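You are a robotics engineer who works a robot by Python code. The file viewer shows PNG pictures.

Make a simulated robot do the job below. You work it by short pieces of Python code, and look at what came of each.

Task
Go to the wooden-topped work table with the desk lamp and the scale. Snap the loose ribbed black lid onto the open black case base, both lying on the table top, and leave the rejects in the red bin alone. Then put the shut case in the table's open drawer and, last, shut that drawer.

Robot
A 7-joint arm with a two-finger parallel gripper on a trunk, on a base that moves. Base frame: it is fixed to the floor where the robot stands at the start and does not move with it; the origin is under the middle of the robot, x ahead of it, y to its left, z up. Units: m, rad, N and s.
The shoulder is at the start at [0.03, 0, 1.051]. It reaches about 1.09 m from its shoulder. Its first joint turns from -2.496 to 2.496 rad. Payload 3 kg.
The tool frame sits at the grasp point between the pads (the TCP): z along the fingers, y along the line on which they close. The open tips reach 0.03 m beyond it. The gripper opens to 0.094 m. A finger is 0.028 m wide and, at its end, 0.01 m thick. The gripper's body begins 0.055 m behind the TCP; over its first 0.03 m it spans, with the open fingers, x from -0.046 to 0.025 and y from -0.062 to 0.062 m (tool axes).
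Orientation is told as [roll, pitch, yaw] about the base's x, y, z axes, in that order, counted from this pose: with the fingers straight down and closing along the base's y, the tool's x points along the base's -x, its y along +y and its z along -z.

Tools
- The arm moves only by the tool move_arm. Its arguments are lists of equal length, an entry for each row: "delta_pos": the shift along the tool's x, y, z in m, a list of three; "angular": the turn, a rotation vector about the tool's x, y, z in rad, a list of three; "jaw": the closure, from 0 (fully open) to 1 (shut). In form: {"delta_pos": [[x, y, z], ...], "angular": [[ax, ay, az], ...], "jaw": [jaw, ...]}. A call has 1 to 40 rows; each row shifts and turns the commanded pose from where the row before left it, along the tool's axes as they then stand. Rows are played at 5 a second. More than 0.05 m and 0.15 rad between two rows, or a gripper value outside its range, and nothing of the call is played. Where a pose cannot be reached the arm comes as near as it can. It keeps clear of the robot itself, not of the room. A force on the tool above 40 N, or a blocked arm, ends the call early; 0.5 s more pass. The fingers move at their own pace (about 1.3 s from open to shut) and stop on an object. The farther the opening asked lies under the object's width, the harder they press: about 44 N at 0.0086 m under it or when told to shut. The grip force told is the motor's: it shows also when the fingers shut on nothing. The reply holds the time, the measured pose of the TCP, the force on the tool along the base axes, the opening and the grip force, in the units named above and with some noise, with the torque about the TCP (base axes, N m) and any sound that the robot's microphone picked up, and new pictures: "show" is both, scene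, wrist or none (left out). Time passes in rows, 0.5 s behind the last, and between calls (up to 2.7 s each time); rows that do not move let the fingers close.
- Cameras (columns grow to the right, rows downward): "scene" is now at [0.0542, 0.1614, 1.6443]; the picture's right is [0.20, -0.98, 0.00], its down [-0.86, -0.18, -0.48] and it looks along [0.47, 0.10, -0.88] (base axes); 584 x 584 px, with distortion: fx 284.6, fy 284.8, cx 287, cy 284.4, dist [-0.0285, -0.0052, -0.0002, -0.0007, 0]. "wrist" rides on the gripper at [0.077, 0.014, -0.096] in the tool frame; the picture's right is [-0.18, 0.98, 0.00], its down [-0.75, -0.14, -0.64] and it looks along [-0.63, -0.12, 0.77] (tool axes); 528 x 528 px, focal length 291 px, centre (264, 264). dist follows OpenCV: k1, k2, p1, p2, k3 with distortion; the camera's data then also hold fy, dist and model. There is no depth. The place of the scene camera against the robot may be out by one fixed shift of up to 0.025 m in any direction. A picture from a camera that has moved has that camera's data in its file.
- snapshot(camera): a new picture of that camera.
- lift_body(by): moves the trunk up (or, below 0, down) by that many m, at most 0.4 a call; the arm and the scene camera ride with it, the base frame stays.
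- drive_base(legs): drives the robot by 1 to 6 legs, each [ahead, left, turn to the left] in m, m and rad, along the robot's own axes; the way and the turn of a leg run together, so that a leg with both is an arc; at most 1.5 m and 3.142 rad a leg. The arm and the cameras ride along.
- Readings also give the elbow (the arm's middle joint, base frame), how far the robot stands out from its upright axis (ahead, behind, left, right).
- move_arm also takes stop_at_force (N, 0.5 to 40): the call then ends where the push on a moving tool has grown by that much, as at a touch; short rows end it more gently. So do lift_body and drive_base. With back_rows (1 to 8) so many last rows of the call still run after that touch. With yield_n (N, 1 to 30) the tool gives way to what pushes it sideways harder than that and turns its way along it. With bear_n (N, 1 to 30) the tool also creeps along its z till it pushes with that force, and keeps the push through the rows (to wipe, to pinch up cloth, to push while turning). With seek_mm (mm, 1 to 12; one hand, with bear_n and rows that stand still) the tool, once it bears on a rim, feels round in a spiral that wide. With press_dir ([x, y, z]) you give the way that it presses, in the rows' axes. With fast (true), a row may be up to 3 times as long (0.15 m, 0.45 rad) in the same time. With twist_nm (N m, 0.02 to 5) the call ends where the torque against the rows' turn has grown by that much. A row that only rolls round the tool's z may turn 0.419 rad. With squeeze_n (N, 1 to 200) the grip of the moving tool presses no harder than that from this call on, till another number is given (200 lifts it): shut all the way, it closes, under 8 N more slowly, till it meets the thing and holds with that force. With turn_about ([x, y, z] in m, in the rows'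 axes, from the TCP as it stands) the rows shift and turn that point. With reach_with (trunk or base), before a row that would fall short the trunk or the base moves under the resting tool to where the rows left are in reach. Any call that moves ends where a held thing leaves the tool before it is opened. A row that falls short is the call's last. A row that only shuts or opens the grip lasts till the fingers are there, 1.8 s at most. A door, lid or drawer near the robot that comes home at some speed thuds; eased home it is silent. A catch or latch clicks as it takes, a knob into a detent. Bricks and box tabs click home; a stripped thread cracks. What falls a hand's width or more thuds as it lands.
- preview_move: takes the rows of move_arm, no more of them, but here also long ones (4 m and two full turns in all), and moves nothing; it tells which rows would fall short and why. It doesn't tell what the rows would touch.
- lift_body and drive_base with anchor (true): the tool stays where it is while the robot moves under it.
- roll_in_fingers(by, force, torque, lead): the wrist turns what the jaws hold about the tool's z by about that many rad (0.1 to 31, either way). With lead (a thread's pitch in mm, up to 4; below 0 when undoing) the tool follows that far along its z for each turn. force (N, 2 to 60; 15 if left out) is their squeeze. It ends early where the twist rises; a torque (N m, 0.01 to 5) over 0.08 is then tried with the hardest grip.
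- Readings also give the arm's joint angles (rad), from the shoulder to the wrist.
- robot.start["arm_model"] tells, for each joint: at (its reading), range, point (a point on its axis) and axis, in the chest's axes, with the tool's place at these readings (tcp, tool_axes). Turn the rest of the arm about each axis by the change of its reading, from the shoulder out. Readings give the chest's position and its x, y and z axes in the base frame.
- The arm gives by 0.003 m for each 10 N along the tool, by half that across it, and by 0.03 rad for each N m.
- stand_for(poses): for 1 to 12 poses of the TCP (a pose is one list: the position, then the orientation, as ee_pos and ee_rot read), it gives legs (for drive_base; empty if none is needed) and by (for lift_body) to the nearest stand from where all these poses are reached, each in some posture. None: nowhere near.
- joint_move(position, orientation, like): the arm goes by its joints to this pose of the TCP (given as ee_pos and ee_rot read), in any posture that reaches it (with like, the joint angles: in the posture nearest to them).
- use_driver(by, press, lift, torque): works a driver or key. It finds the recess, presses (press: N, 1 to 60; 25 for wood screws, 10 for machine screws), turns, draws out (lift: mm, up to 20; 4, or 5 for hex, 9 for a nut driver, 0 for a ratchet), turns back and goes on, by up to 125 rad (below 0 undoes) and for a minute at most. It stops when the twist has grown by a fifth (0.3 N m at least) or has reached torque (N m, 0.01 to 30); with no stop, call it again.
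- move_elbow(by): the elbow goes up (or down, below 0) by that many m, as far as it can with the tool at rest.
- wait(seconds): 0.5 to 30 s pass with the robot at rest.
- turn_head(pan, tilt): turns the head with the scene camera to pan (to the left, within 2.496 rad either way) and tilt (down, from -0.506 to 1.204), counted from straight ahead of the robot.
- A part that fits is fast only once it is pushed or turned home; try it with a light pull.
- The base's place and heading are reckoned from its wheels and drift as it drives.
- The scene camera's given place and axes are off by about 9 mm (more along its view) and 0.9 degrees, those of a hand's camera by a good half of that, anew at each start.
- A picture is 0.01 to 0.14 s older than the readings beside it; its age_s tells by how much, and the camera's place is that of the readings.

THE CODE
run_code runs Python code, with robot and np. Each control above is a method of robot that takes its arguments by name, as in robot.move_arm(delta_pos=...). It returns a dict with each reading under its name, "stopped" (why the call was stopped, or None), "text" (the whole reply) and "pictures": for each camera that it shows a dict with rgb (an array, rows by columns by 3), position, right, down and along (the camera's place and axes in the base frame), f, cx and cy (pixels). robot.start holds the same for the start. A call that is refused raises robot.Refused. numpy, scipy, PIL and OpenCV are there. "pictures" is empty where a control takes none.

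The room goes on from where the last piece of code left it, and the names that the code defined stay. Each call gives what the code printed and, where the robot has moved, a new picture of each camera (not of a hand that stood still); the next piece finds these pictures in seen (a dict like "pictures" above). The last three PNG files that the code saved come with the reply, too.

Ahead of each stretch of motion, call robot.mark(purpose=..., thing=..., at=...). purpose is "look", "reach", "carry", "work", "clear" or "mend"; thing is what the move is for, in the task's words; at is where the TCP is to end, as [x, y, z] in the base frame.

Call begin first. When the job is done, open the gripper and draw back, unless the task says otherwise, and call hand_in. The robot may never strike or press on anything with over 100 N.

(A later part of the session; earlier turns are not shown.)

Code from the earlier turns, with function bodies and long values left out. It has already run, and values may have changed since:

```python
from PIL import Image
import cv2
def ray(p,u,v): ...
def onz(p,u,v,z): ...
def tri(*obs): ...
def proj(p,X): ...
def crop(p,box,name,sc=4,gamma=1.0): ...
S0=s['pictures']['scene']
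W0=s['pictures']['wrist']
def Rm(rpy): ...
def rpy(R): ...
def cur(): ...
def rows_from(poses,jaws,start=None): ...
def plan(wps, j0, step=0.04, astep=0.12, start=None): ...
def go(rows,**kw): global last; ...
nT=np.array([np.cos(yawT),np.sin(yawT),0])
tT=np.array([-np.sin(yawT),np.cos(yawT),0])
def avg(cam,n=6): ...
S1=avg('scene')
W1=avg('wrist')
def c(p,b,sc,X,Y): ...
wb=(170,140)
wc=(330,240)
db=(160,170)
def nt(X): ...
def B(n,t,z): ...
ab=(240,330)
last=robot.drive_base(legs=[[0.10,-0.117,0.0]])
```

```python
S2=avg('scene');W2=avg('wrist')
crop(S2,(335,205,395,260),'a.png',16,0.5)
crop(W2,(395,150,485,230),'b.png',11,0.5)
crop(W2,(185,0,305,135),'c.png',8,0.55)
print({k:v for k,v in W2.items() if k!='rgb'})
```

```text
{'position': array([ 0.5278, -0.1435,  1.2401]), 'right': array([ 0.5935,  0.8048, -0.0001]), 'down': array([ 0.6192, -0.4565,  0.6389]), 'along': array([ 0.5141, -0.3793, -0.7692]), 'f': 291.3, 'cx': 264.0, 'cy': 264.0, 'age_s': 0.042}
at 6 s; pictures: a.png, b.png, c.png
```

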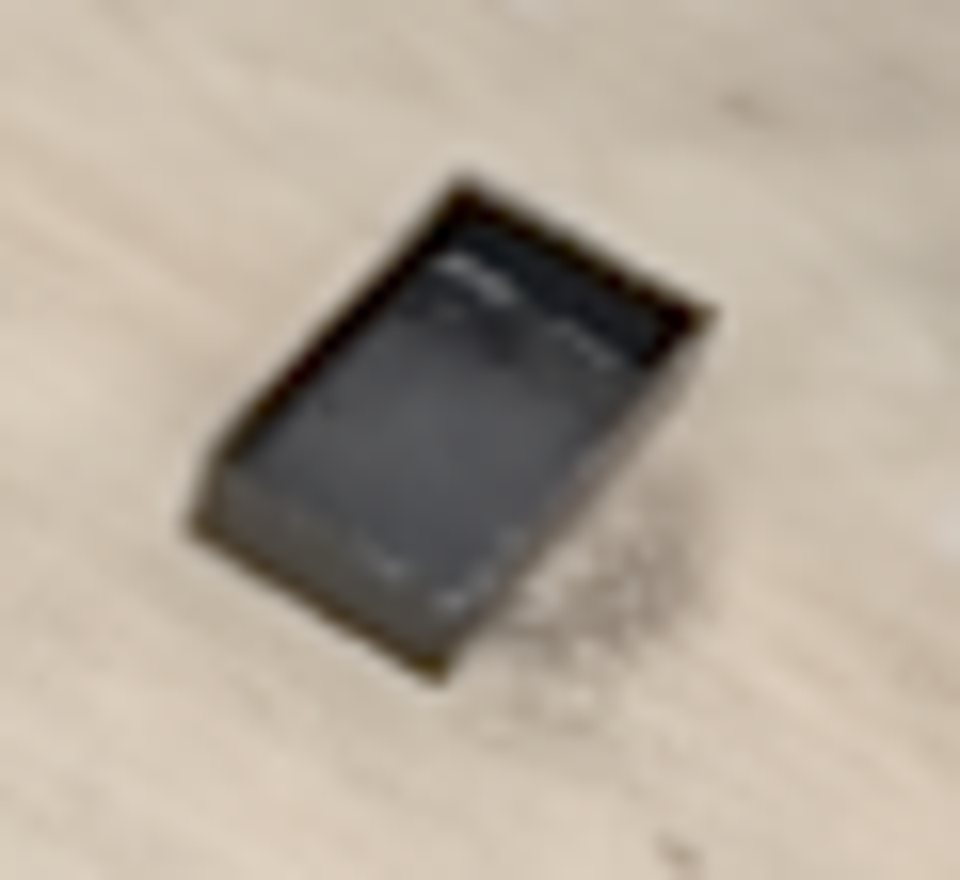

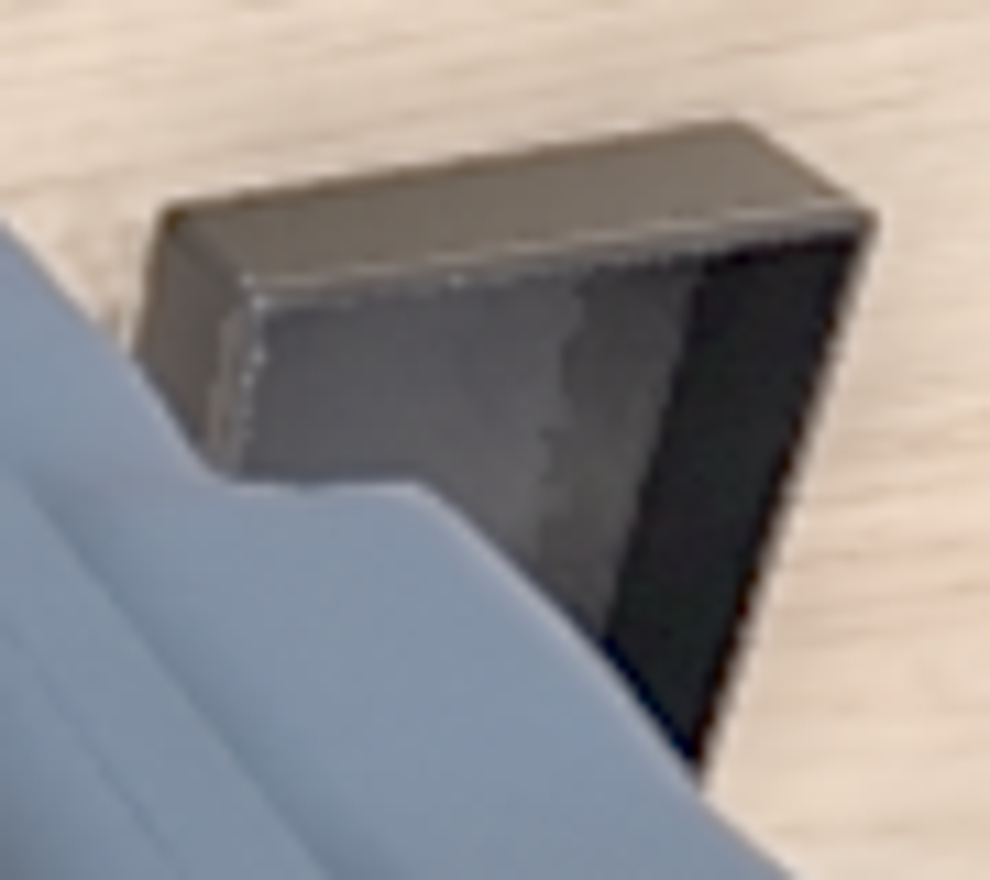

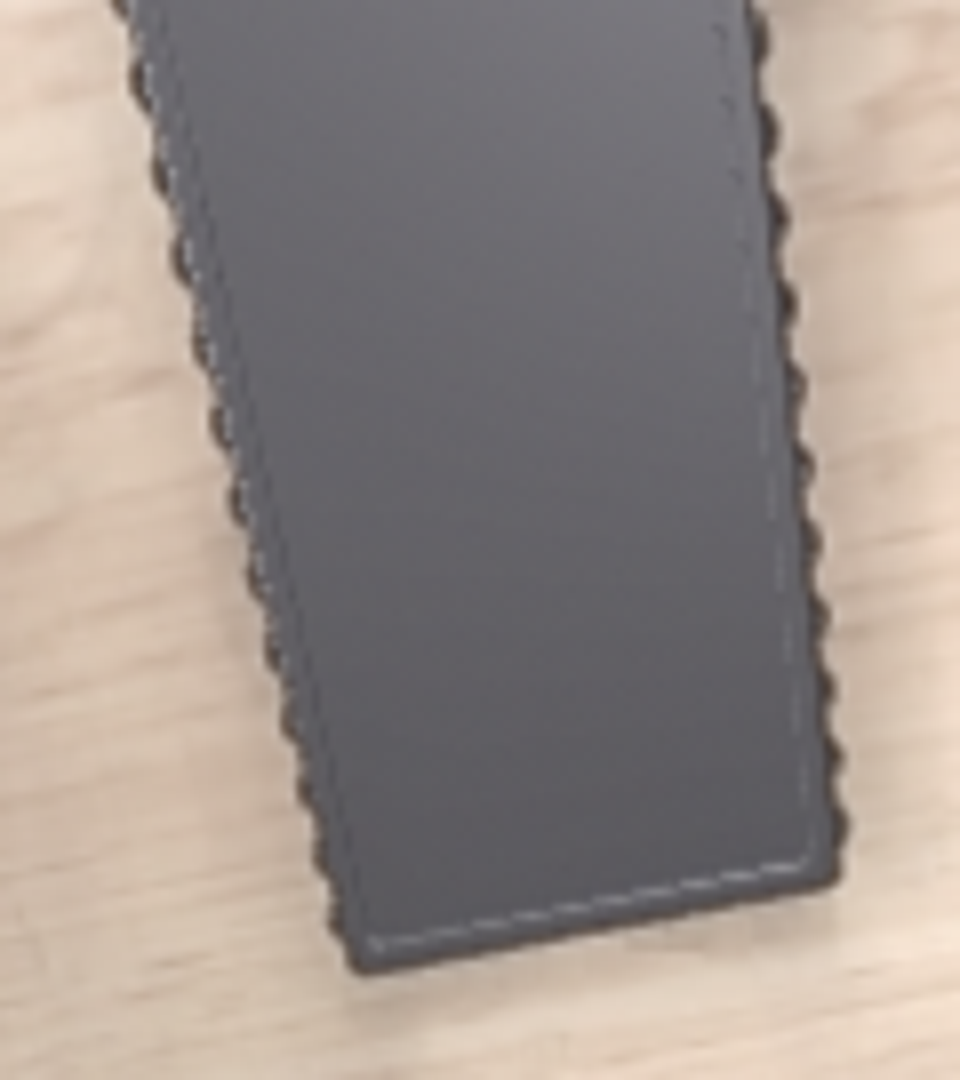

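```python
w2l=(185,0);w2b=(395,150);s2b=(335,205)
def T(*o):
    X,e=tri(*o);print(nt(X),e)
T(c(W1,wb,9,780,835),c(W2,w2l,8,840,885));T(c(W1,wb,9,375,897),c(W2,w2l,8,353,978))
T((W1,338,197.5),(W2,399.5,56.5));T((W1,318,266),(W2,360.5,173.5));T((W1,317,312),(W2,353.5,244.5))
T(c(W1,wc,9,230,212),c(W2,w2b,11,163,207));T(c(W1,wc,9,258,308),c(W2,w2b,11,250,295))
for z in (0.878,0.882,0.886):
    print(z,'bottom',[nt(onz(*c(W2,w2b,11,*a),z)) for a in[(163,207),(742,117)]])
for z in (0.90,0.905,0.91,0.915):
    print(z,'top',[nt(onz(*c(W2,w2b,11,*a),z)) for a in[(245,278),(252,298),(880,212),(700,790)]])
print([nt(onz(*c(W2,w2l,8,*a),0.902)) for a in[(840,885),(353,978),(748,0),(128,0)]])
print([nt(onz(*c(S2,s2b,16,*a),0.91)) for a in[(213,450),(462,168),(722,308),(460,605)]])
```

```text
[0.6112 0.1155 0.9071] [0.0006, 0.0006]
[0.6106 0.0513 0.9078] [0.0002, 0.0002]
[0.5871 0.229  0.8889] [0.0001, 0.0001]
[0.7026 0.1952 0.8876] [0.0006, 0.0006]
[0.8092 0.1867 0.8916] [0.0002, 0.0002]
[0.7061 0.2536 0.8901] [0.0002, 0.0002]
[0.7047 0.2522 0.9166] [0.0001, 0.0001]
0.878 bottom [array([0.7119, 0.2587, 0.878 ]), array([0.7129, 0.3219, 0.878 ])]
0.882 bottom [array([0.7099, 0.257 , 0.882 ]), array([0.7109, 0.3195, 0.882 ])]
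0.886 bottom [array([0.708 , 0.2552, 0.886 ]), array([0.709 , 0.3171, 0.886 ])]
0.9 top [array([0.7112, 0.2591, 0.9   ]), array([0.7138, 0.2603, 0.9   ]), array([0.7159, 0.3259, 0.9   ]), array([0.7897, 0.3241, 0.9   ])]
0.905 top [array([0.7087, 0.2568, 0.905 ]), array([0.7112, 0.2579, 0.905 ]), array([0.7133, 0.3226, 0.905 ]), array([0.7859, 0.3208, 0.905 ])]
0.91 top [array([0.7061, 0.2545, 0.91  ]), array([0.7086, 0.2556, 0.91  ]), array([0.7107, 0.3193, 0.91  ]), array([0.7822, 0.3176, 0.91  ])]
0.915 top [array([0.7035, 0.2522, 0.915 ]), array([0.706 , 0.2533, 0.915 ]), array([0.708, 0.316, 0.915]), array([0.7785, 0.3143, 0.915 ])]
[array([0.6125, 0.1163, 0.902 ]), array([0.612 , 0.0505, 0.902 ]), array([0.5252, 0.1173, 0.902 ]), array([0.5131, 0.0516, 0.902 ])]
[array([0.7194, 0.3055, 0.91  ]), array([0.8175, 0.3036, 0.91  ]), array([0.8174, 0.2409, 0.91  ]), array([0.7162, 0.2454, 0.91  ])]
at 6 s; pictures: none, as the robot has not moved
```

```python
print([nt(onz(W2,*a,0.886)) for a in[(201,262),(152,120),(110,0)]],[nt(onz(W2,196,282,z)) for z in(0.92,0.94,0.96,0.98)])
T((W2,93,49),(W1,114,230))
yL=np.radians(-26.9)
r=plan([(B(0.559,0.0835,0.985),Rm([0,0,yL]),0),(B(0.559,0.0835,0.92),Rm([0,0,yL]),0),(B(0.6,0.12,1.0),Rm([0,0,yL]),0),(B(0.758,0.285,1.0),Rm([0,0,yL]),0),(B(0.758,0.285,0.93),Rm([0,0,yL]),0),(B(0.778,0.295,0.93),Rm([0,0,yL]),0)],0)
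print(robot.preview_move(**r)['text'])
```

```text
[array([ 0.8047, -0.0474,  0.886 ]), array([ 0.5976, -0.0363,  0.886 ]), array([ 0.4971, -0.0315,  0.886 ])] [array([ 0.8149, -0.0528,  0.92  ]), array([ 0.7976, -0.0431,  0.94  ]), array([ 0.7802, -0.0334,  0.96  ]), array([ 0.7629, -0.0237,  0.98  ])]
[ 0.5298 -0.0189  0.9853] [0.0001, 0.0001]
every row is in reach
at 6 s; pictures: scene, wrist
```

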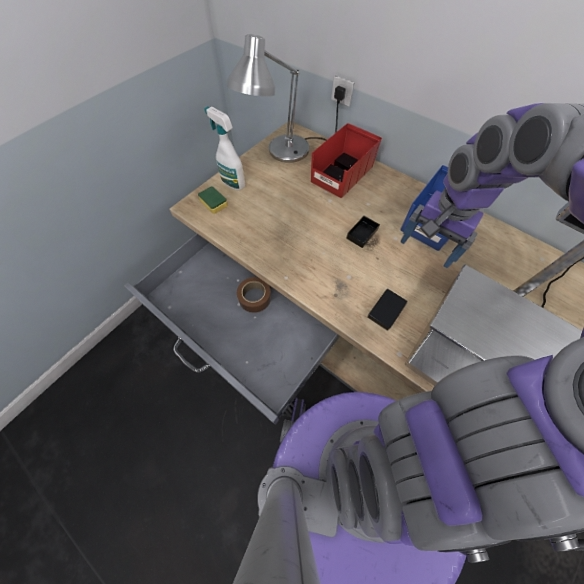

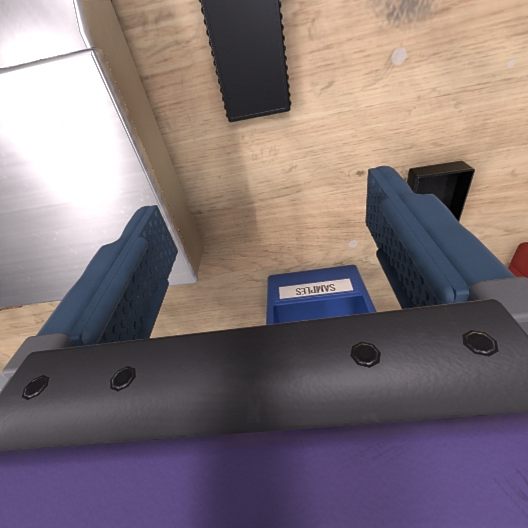

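```python
tgt=B(0.559,0.0835,0.975)
robot.mark(purpose="reach",thing="ribbed black lid",at=list(B(0.559,0.0835,0.92)))
go(plan([(B(0.564,0.0835,1.0),Rm([0,0,yL]),0,0.032),(tgt,Rm([0,0,yL]),0,0.015)],0))
W3=avg('wrist');crop(W3,(130,20,400,290),'a.png',4,0.55)
print({k:v for k,v in W3.items() if k!='rgb'},nt(cur()[0]))
```

```text
time_s: 8.1
ee_pos: [0.5387, -0.1705, 0.9745]
ee_rot: [0.001, 0.004, -0.465]
ft_force: [-0.6, 0.3, -0.4]
torque: [-0.02, -0.02, 0.0]
opening: 0.0943
grip_force: 0.0
joint angles: [-0.003, 0.178, 0.347, 0.541, -1.114, 0.218, 1.086]
elbow: [0.4367, -0.2405, 1.4036]
joints allow a turn about the tool's z of: [3.316, -4.189]
trunk travel left (down, up): [-0.142, 0.248]
robot x, y, heading: [0.1023, -0.1205, 0.003]
stands out: [0.502, 0.298, 0.27, 0.264]
chest position: [0.1048, -0.1211, 1.1363]
chest axes: [[1.0, 0.0008, -0.002], [-0.0008, 1.0, 0.0], [0.002, 0.0, 1.0]]
head pan, tilt: [0.202, 1.066]
{'position': array([ 0.4772, -0.1219,  1.071 ]), 'right': array([0.6054, 0.7959, 0.0023]), 'down': array([ 0.6112, -0.4668,  0.6391]), 'along': array([ 0.5097, -0.3855, -0.7691]), 'f': 291.3, 'cx': 264.0, 'cy': 264.0, 'age_s': 0.031} [0.5589 0.0829 0.9745]
at 8 s; pictures: scene, wrist, a.png
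```

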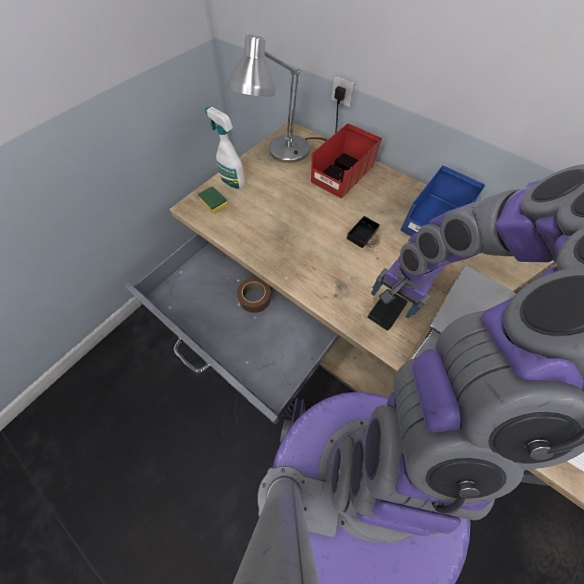

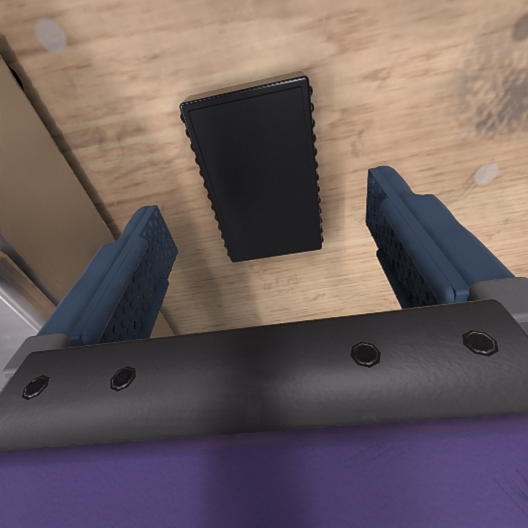

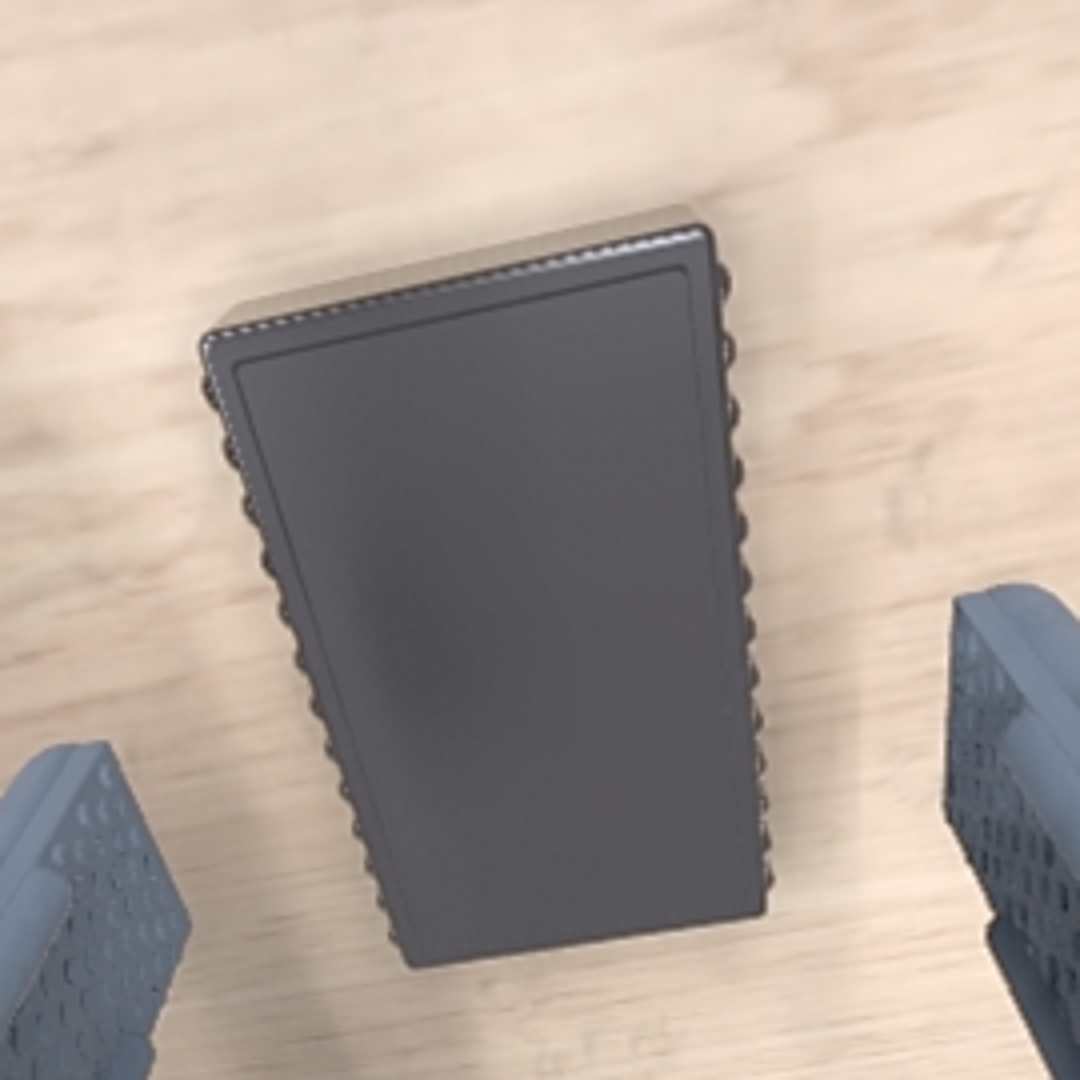

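```python
w3=(130,20)
L3=[(198,335),(712,222),(765,914),(410,970)]
T(c(W2,w2l,8,840,885),c(W3,w3,4,*L3[2]));T(c(W2,w2l,8,353,978),c(W3,w3,4,*L3[3]))
T((W2,399.5,56.5),(W3,486.5,174.5));T((W1,338,197.5),(W3,486.5,174.5));T((W1,131,136.5),(W3,51,36))
def rect(P):
    P=np.array(P);print(nt(P.mean(0)),[float(np.linalg.norm(P[i]-P[(i+1)%4]).round(4)) for i in range(4)],[float(np.degrees(np.arctan2(*(P[(i+1)%4]-P[i])[1::-1])).round(2)) for i in range(4)])
for z in(0.9,0.905,0.91):
    rect([onz(*c(W3,w3,4,*a),z) for a in L3]);rect([onz(*c(W1,wb,9,*b),z) for b in [(150,235),(635,155),(780,835),(375,897)]])
p,R=cur()
Wt=dict(W3);Wt['position']=R.T@(W3['position']-p)
for k in('right','down','along'):Wt[k]=R.T@W3[k]
print({k:v for k,v in Wt.items() if k!='rgb'})
for (X,Y),y in[((106,741),-.04715),((191,925),-.04715),((953,598),.04715),((945,815),.04715)]:
    o,d=ray(*c(Wt,w3,4,X,Y));print(o+d*(y-o[1])/d[1],o+d*(0.03-o[2])/d[2])
```

```text
[0.612  0.116  0.9046] [0.0002, 0.0002]
[0.6111 0.051  0.9058] [0.0001, 0.0001]
[0.5879 0.2304 0.884 ] [0.0003, 0.0003]
[0.5883 0.2297 0.885 ] [0.0008, 0.0008]
[ 0.467  -0.0058  0.8858] [0.0003, 0.0003]
[0.561  0.0832 0.9   ] [0.0673, 0.1088, 0.0671, 0.1095] [63.44, -26.66, -115.97, 153.42]
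[0.5618 0.0822 0.9   ] [0.0657, 0.1071, 0.0655, 0.1083] [62.99, -27.12, -115.89, 152.95]
[0.5587 0.0837 0.905 ] [0.0653, 0.1057, 0.0651, 0.1063] [63.44, -26.66, -115.97, 153.42]
[0.5593 0.0834 0.905 ] [0.0647, 0.1055, 0.0646, 0.1067] [62.99, -27.12, -115.89, 152.95]
[0.5564 0.0842 0.91  ] [0.0633, 0.1025, 0.0632, 0.1031] [63.44, -26.66, -115.97, 153.42]
[0.5568 0.0846 0.91  ] [0.0637, 0.1039, 0.0636, 0.1052] [62.99, -27.12, -115.89, 152.95]
{'position': array([ 0.0771,  0.016 , -0.0962]), 'right': array([-0.1842,  0.9829, -0.0021]), 'down': array([-0.7531, -0.1425, -0.6423]), 'along': array([-0.6315, -0.1168,  0.7665]), 'f': 291.3, 'cx': 264.0, 'cy': 264.0, 'age_s': 0.031}
[ 0.0195 -0.0471  0.0294] [ 0.0192 -0.0475  0.03  ]
[-0.0083 -0.0471  0.0288] [-0.0092 -0.0478  0.03  ]
[0.0269 0.0471 0.0119] [0.0185 0.0524 0.03  ]
[0.0027 0.0471 0.0113] [-0.0103  0.0526  0.03  ]
at 8 s; pictures: none, as the robot has not moved
```

```python
yL=np.radians(-26.6)
gp=B(0.5657,0.0807,0.918)
robot.mark(purpose="reach",thing="ribbed black lid",at=list(gp))
go(plan([(gp+[0,0,0.025],Rm([0,0,yL]),0.08,0.017),(gp,Rm([0,0,yL]),0.15,0.009)],0))
W4=avg('wrist');crop(W4,(100,60,430,330),'a.png',4,0.55)
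print(nt(cur()[0]));L4pose=cur();op4=last['opening']
```

```text
time_s: 9.7
ee_pos: [0.5441, -0.1757, 0.9191]
ee_rot: [0.0, -0.003, -0.466]
ft_force: [0.6, 0.8, -0.1]
torque: [-0.02, -0.04, -0.01]
opening: 0.079
grip_force: 0.0
joint angles: [0.026, 0.23, 0.284, 0.539, -1.155, 0.155, 1.164]
elbow: [0.4698, -0.2298, 1.3634]
joints allow a turn about the tool's z of: [3.491, -4.189]
trunk travel left (down, up): [-0.142, 0.248]
robot x, y, heading: [0.1023, -0.1205, 0.003]
stands out: [0.505, 0.298, 0.27, 0.264]
chest position: [0.105, -0.1208, 1.1341]
chest axes: [[1.0, 0.0009, -0.0022], [-0.0009, 1.0, 0.0001], [0.0022, -0.0001, 1.0]]
head pan, tilt: [0.202, 1.066]
[0.5661 0.0806 0.9191]
at 10 s; pictures: scene, wrist, a.png
```

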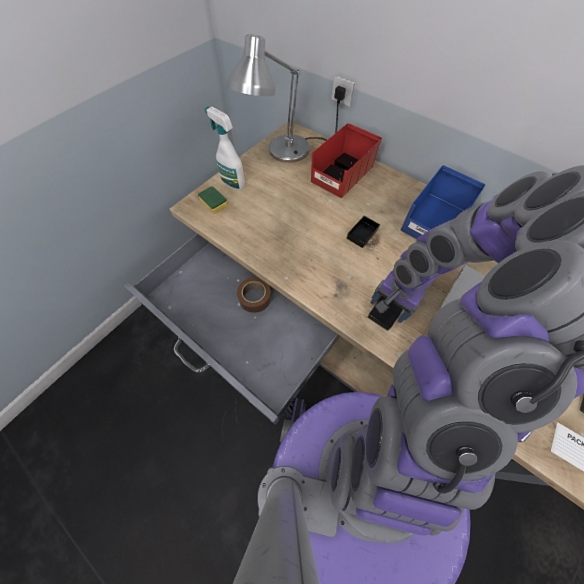

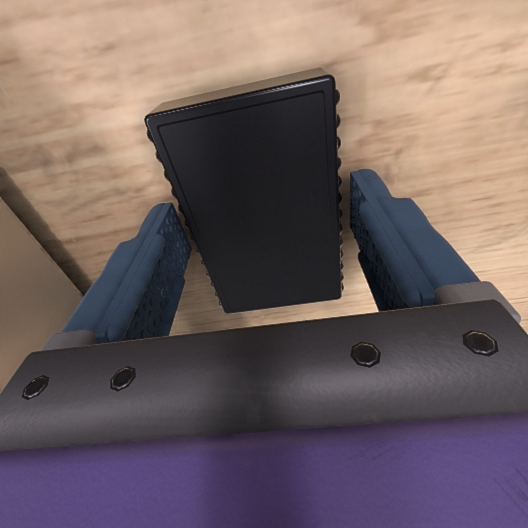

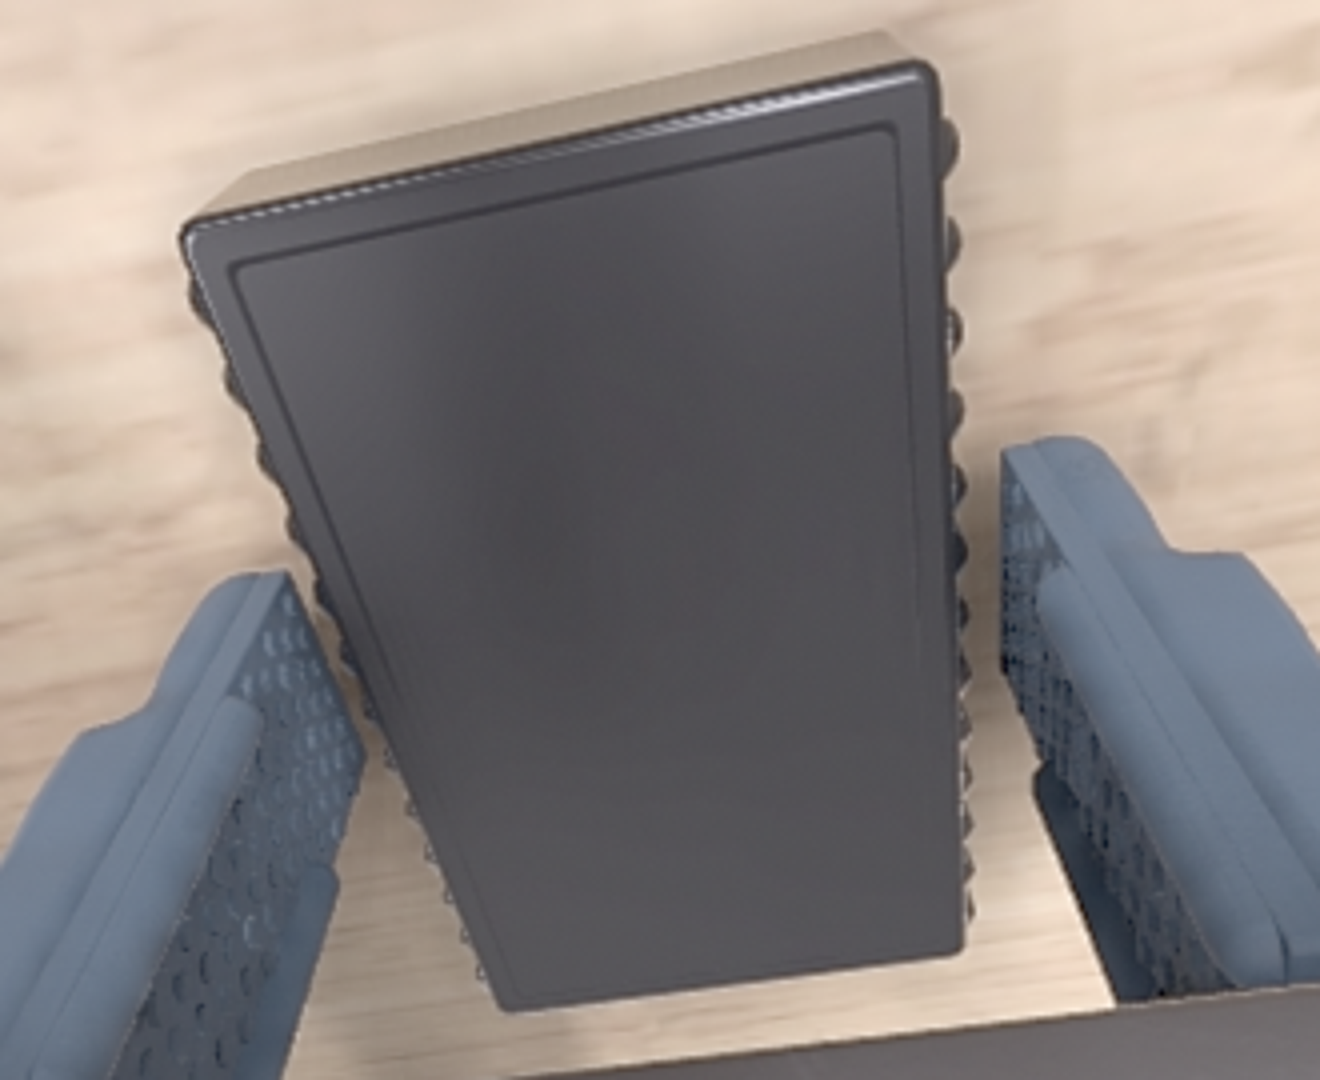

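```python
w4=(100,60)
L4=[(172,222),(938,52),(963,955),(502,1016)]
for a,b in zip(L3,L4): T(c(W3,w3,4,*a),c(W4,w4,4,*b))
rect([onz(*c(W4,w4,4,*a),0.905) for a in L4])
print([nt(onz(*c(W4,w4,4,*a),0.905)) for a in L4])
for z in(0.883,0.885,0.888):print([nt(onz(*c(W4,w4,4,*a),z)) for a in[(243,172),(888,28)]])
for (X,Y) in[(287,570),(366,757),(1001,449),(1001,672)]:
    o,d=ray(*c(Wt,w4,4,X,Y));print(o+d*(0.03-o[2])/d[2])
```

```text
[0.5058 0.0502 0.8999] [0.0003, 0.0003]
[0.5043 0.116  0.9142] [0.0004, 0.0004]
[0.6107 0.1159 0.9062] [0.0003, 0.0003]
[0.6122 0.0504 0.9044] [0.0, 0.0]
[0.5584 0.0843 0.905 ] [0.0655, 0.1065, 0.0657, 0.1068] [63.48, -26.71, -116.33, 153.18]
[array([0.5048, 0.0522, 0.905 ]), array([0.5054, 0.1178, 0.905 ]), array([0.6119, 0.1165, 0.905 ]), array([0.6115, 0.0507, 0.905 ])]
[array([0.5053, 0.0523, 0.883 ]), array([0.506 , 0.1172, 0.883 ])]
[array([0.505, 0.053, 0.885]), array([0.5057, 0.1169, 0.885 ])]
[array([0.5046, 0.054 , 0.888 ]), array([0.5053, 0.1164, 0.888 ])]
[ 0.0193 -0.0397  0.03  ]
[-0.0093 -0.0399  0.03  ]
[0.0186 0.0445 0.03  ]
[-0.0114  0.0446  0.03  ]
at 10 s; pictures: none, as the robot has not moved
```

```python
robot.mark(purpose="reach",thing="ribbed black lid",at=list(gp-[0,0,0.002]))
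go(dict(delta_pos=[[0,0.0005,0.0025],[0,0,0]],angular=[[0,0,0]]*2,jaw=[0.2,1.0]),squeeze_n=40)
W5=avg('wrist');crop(W5,(100,60,430,330),'a.png',4,0.55);L5pose=cur()
print(nt(cur()[0]))
```

```text
time_s: 10.7
ee_pos: [0.5448, -0.1728, 0.9176]
ee_rot: [0.0, -0.001, -0.466]
ft_force: [0.6, 0.3, 3.2]
torque: [0.0, -0.03, -0.03]
opening: 0.0688
grip_force: 44.2
joint angles: [0.021, 0.232, 0.286, 0.538, -1.152, 0.157, 1.159]
elbow: [0.471, -0.2334, 1.3601]
joints allow a turn about the tool's z of: [3.491, -4.189]
trunk travel left (down, up): [-0.142, 0.248]
robot x, y, heading: [0.1023, -0.1205, 0.003]
stands out: [0.507, 0.298, 0.27, 0.264]
chest position: [0.1047, -0.1207, 1.1341]
chest axes: [[1.0, 0.0009, -0.0019], [-0.0009, 1.0, 0.0], [0.0019, 0.0, 1.0]]
head pan, tilt: [0.202, 1.066]
[0.5654 0.0835 0.9176]
at 11 s; pictures: scene, wrist, a.png
```

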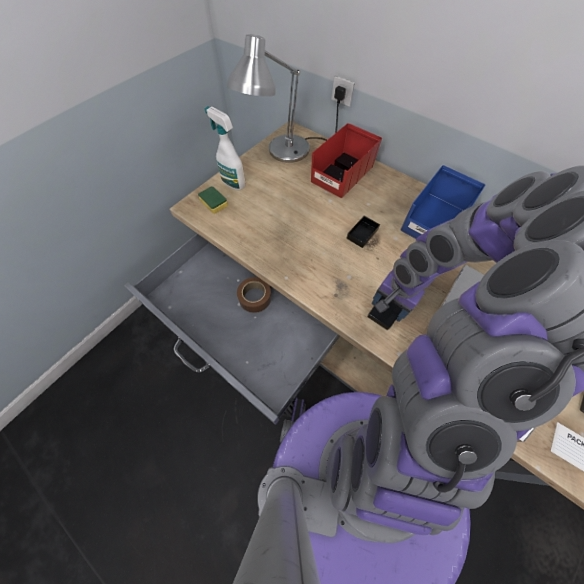

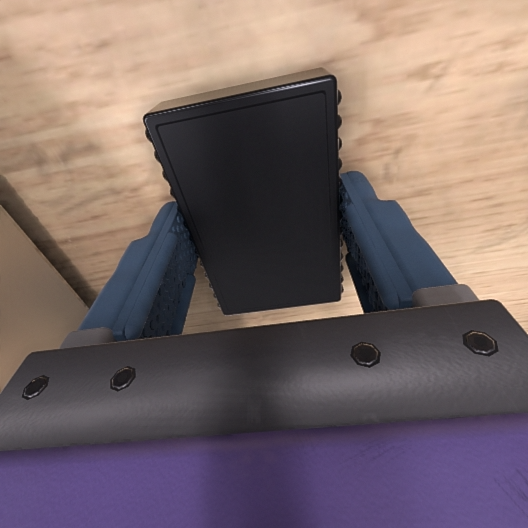

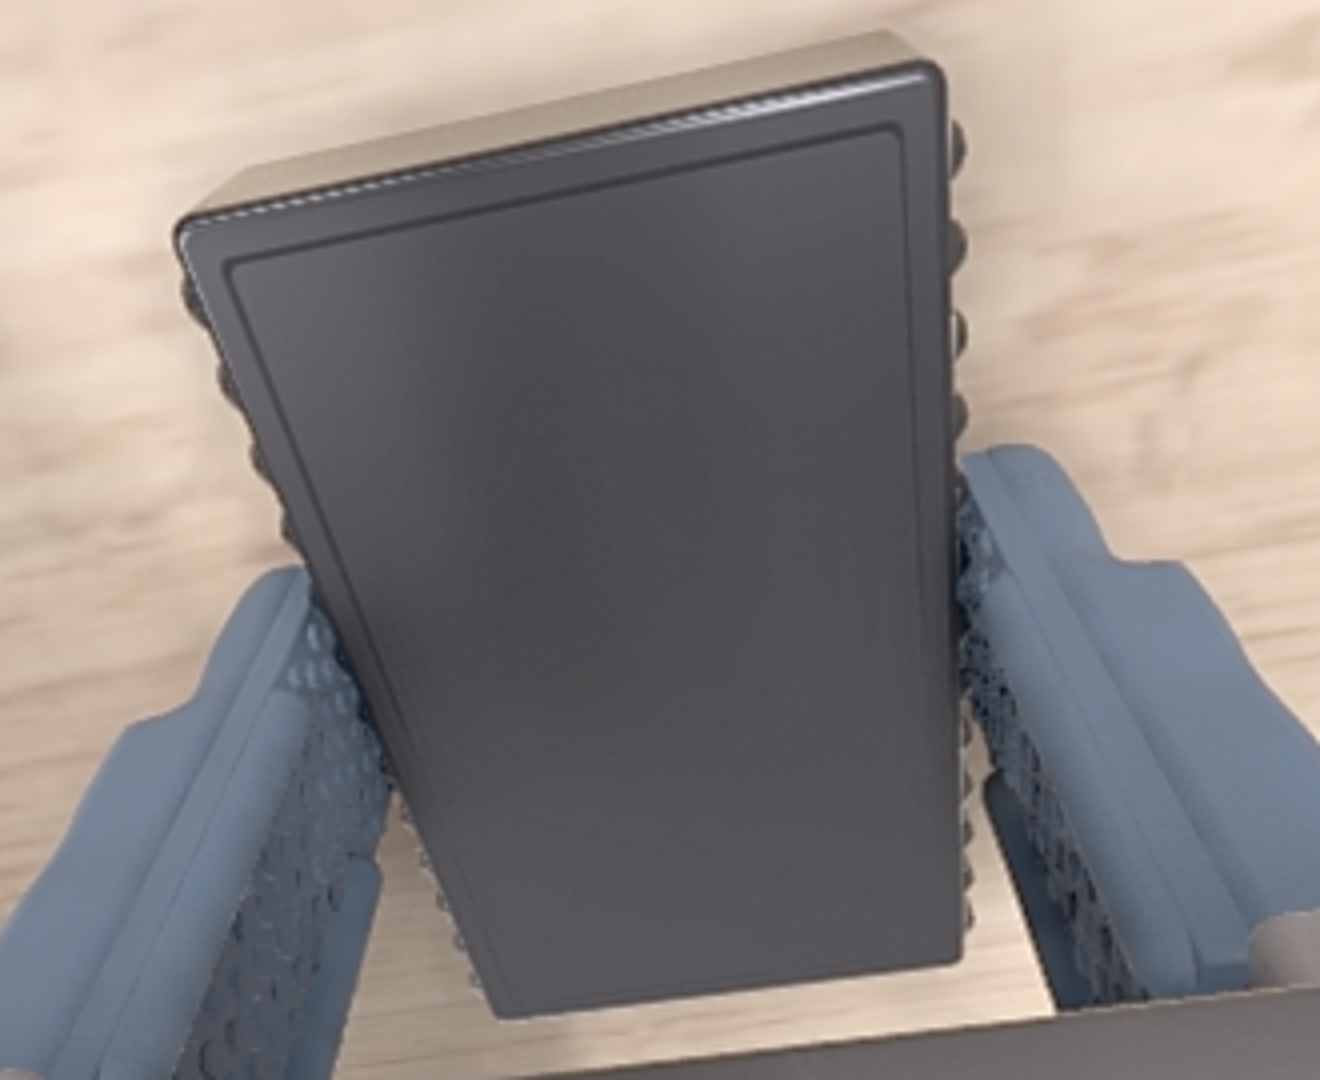

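```python
def camat(p,R):
    q=dict(Wt);q['position']=p+R@Wt['position']
    for k in('right','down','along'):q[k]=R@Wt[k]
    return q
bc=[B(n,t,0.915) for n,t in[(.708,.255),(.709,.317),(.809,.315),(.808,.253)]]
for w in[(0.77,0.19,1.0),(0.775,0.2,0.99),(0.78,0.19,1.0),(0.77,0.18,1.02),(0.765,0.283,0.98),(0.765,0.283,0.96)]:
    print(w,proj(camat(B(*w),Rm([0,0,yL])),bc).round().tolist())
print([nt(onz(W2,*a,0.885)) for a in[(268,277),(356,264)]],[nt(onz(S2,*a,0.885)) for a in[(341,197),(312,182)]])
```

```text
(0.77, 0.19, 1.0) [[366.0, 34.0], [503.0, 4.0], [452.0, 197.0], [359.0, 212.0]]
(0.775, 0.2, 0.99) [[350.0, 27.0], [496.0, -6.0], [445.0, 200.0], [348.0, 215.0]]
(0.78, 0.19, 1.0) [[367.0, 7.0], [510.0, -26.0], [455.0, 184.0], [360.0, 199.0]]
(0.77, 0.18, 1.02) [[375.0, 28.0], [499.0, 0.0], [453.0, 182.0], [366.0, 196.0]]
(0.765, 0.283, 0.98) [[181.0, 96.0], [309.0, 69.0], [320.0, 242.0], [231.0, 255.0]]
(0.765, 0.283, 0.96) [[171.0, 105.0], [315.0, 75.0], [325.0, 261.0], [229.0, 274.0]]
[array([0.8559, 0.0505, 0.885 ]), array([0.8537, 0.1924, 0.885 ])] [array([0.8675, 0.4226, 0.885 ]), array([0.8665, 0.5525, 0.885 ])]
at 11 s; pictures: none, as the robot has not moved
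```

```python
robot.mark(purpose="carry",thing="ribbed black lid to the case base",at=list(B(0.765,0.283,0.945)))
RL=Rm([0,0,np.radians(-27.0)])
p,R=cur()
go(plan([(p+B(0,0,0.025),R,1,0.013),(p+B(0.025,0.01,0.055),RL,1,0.022),(B(0.66,0.12,0.995),RL,1,0.03),(B(0.735,0.158,0.997),RL,1,0.03),(B(0.76,0.187,0.995),RL,1,0.02)],1))
W6=avg('wrist');L6pose=cur();print(nt(cur()[0]))
crop(W6,(340,0,528,220),'a.png',5,0.55);crop(W6,(100,60,430,330),'b.png',4,0.55)
```

```text
time_s: 13.6
ee_pos: [0.7623, -0.1674, 0.996]
ee_rot: [0.002, -0.003, -0.474]
ft_force: [-1.1, -0.8, 0.7]
torque: [0.01, -0.02, -0.02]
opening: 0.0688
grip_force: 43.3
joint angles: [-0.55, 0.356, 0.449, 0.159, -0.401, 0.428, 0.309]
elbow: [0.5563, -0.1364, 1.337]
joints allow a turn about the tool's z of: [2.793, -3.316]
trunk travel left (down, up): [-0.142, 0.248]
robot x, y, heading: [0.1024, -0.1205, 0.005]
stands out: [0.719, 0.298, 0.27, 0.264]
chest position: [0.1052, -0.1204, 1.1349]
chest axes: [[1.0, 0.0009, -0.0028], [-0.0009, 1.0, -0.0008], [0.0028, 0.0008, 1.0]]
head pan, tilt: [0.202, 1.066]
[0.7585 0.1837 0.996 ]
at 14 s; pictures: scene, wrist, a.png, b.png
```

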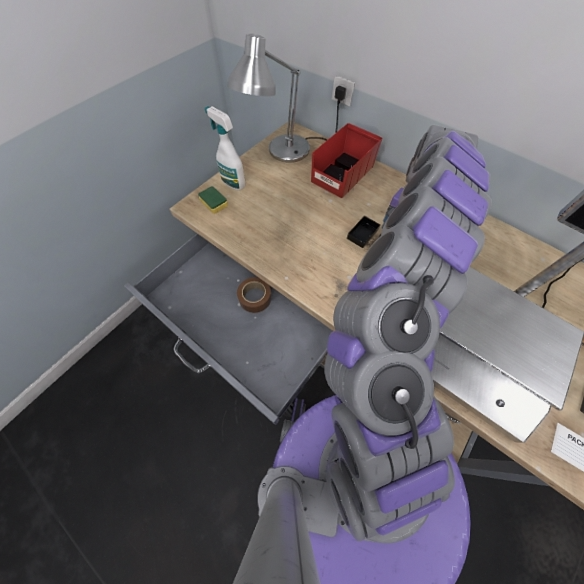

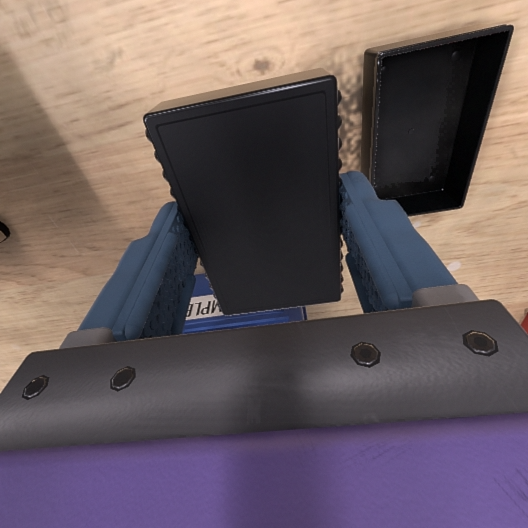

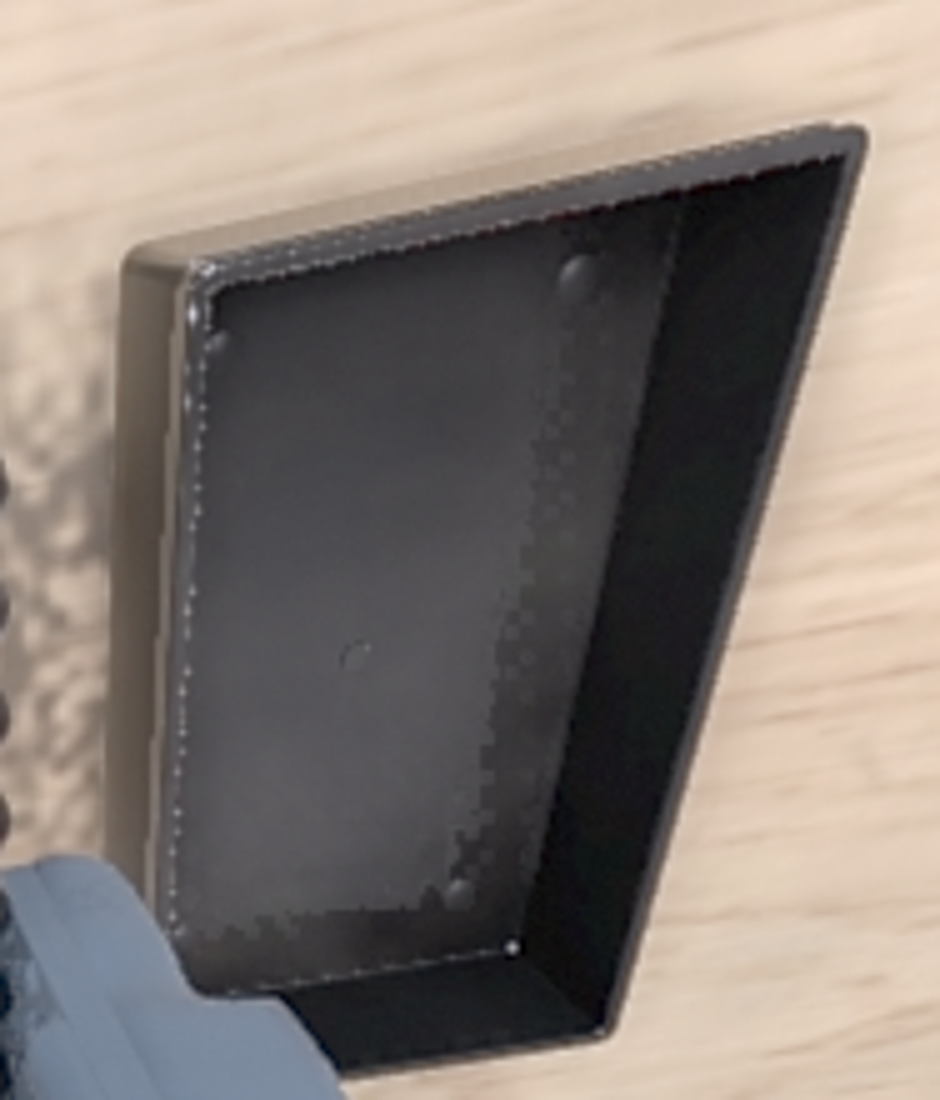

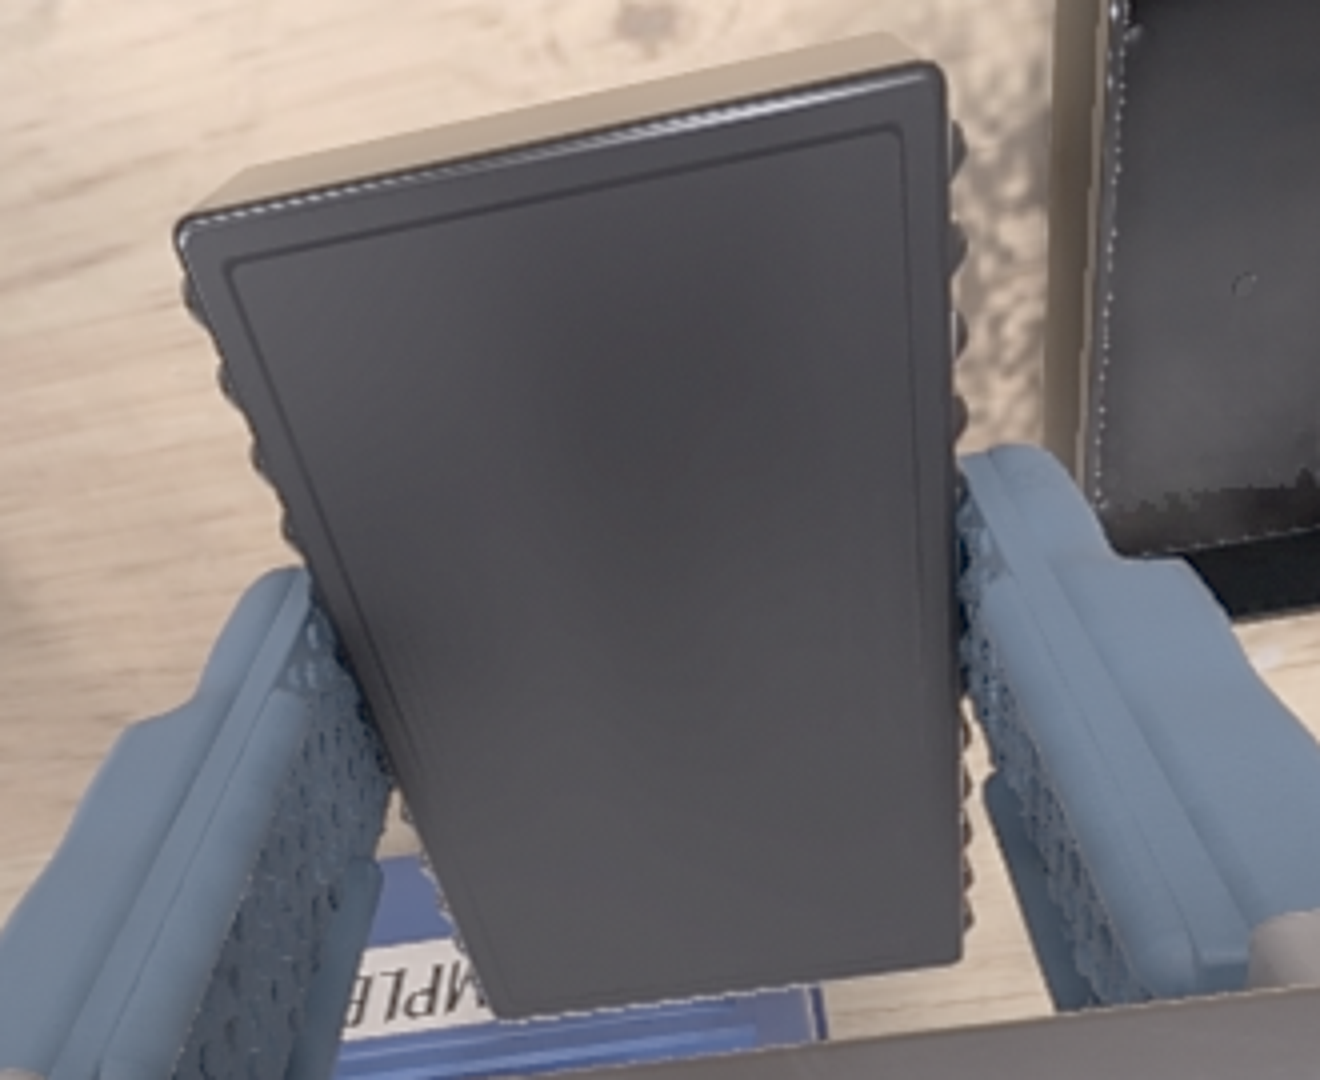

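```python
def ortho(p,n0,n1,t0,t1,z,res=0.00025,gamma=0.6):
    ns=np.arange(n0,n1,res);ts=np.arange(t0,t1,res)
    N,Tt=np.meshgrid(ns,ts,indexing='ij')
    X=N[...,None]*nT+Tt[...,None]*tT+np.array([0,0,z])
    uv=proj(p,X.reshape(-1,3)).reshape(len(ns),len(ts),2).astype(np.float32)-0.5
    a=cv2.remap(p['rgb'].astype(np.float32),uv[...,0],uv[...,1],cv2.INTER_CUBIC)
    return (np.clip(a/255,0,1)**gamma*255).astype(np.uint8)
def shift(pa,pb,box,z=0.885,res=0.00025):
    g=lambda p:(lambda a:cv2.GaussianBlur(a,(0,0),2)-cv2.GaussianBlur(a,(0,0),12))(cv2.cvtColor(ortho(p,*box,z,res),cv2.COLOR_RGB2GRAY).astype(np.float32))
    a,b=g(pa),g(pb);m=36
    r=cv2.matchTemplate(b,a[m:-m,m:-m],cv2.TM_CCOEFF_NORMED);_,v,_,l=cv2.minMaxLoc(r)
    return round((l[1]-m)*res,4),round((l[0]-m)*res,4),round(v,2)
bx=(0.50,0.55,0.135,0.19)
print(shift(W3,W4,bx),shift(W4,W5,bx),shift(W1,W3,bx))
print(shift(W2,W6,(0.69,0.76,0.08,0.14)))
w6=(340,0)
for z in(0.912,0.915,0.918):
    print(z,[nt(onz(*c(W6,w6,5,*a),z)) for a in[(196,268),(873,120),(615,1040),(340,1080),(163,920)]])
print([nt(onz(*c(W6,w6,5,*a),0.885)) for a in[(121,250),(102,850),(600,148)]],[nt(onz(*c(W6,w6,5,*a),0.887)) for a in[(355,657),(580,278),(460,890),(513,947)]])
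Image.fromarray(ortho(W6,0.69,0.83,0.235,0.335,0.915,0.000125)).save('a.png')
crop(W6,(355,15,520,90),'b.png',9,0.5)
print(robot.snapshot(camera='wrist')['text'])
```

```text
(-0.0003, 0.0005, 1.0) (-0.0003, 0.0005, 0.99) (0.0, 0.0, 0.98)
(-0.001, 0.0013, 0.24)
0.912 [array([0.7065, 0.2547, 0.912 ]), array([0.7079, 0.3176, 0.912 ]), array([0.8088, 0.3159, 0.912 ]), array([0.8076, 0.279 , 0.912 ]), array([0.7776, 0.2536, 0.912 ])]
0.915 [array([0.7061, 0.2538, 0.915 ]), array([0.7075, 0.3157, 0.915 ]), array([0.8067, 0.314 , 0.915 ]), array([0.8055, 0.2777, 0.915 ]), array([0.776 , 0.2527, 0.915 ])]
0.918 [array([0.7057, 0.2529, 0.918 ]), array([0.707 , 0.3137, 0.918 ]), array([0.8045, 0.3121, 0.918 ]), array([0.8034, 0.2764, 0.918 ]), array([0.7744, 0.2518, 0.918 ])]
[array([0.7068, 0.2543, 0.885 ]), array([0.7789, 0.2525, 0.885 ]), array([0.7083, 0.3063, 0.885 ])] [array([0.7578, 0.2849, 0.887 ]), array([0.72  , 0.3056, 0.887 ]), array([0.795 , 0.3038, 0.887 ]), array([0.8063, 0.3132, 0.887 ])]
taken
at 14 s; pictures: a.png, b.png
```

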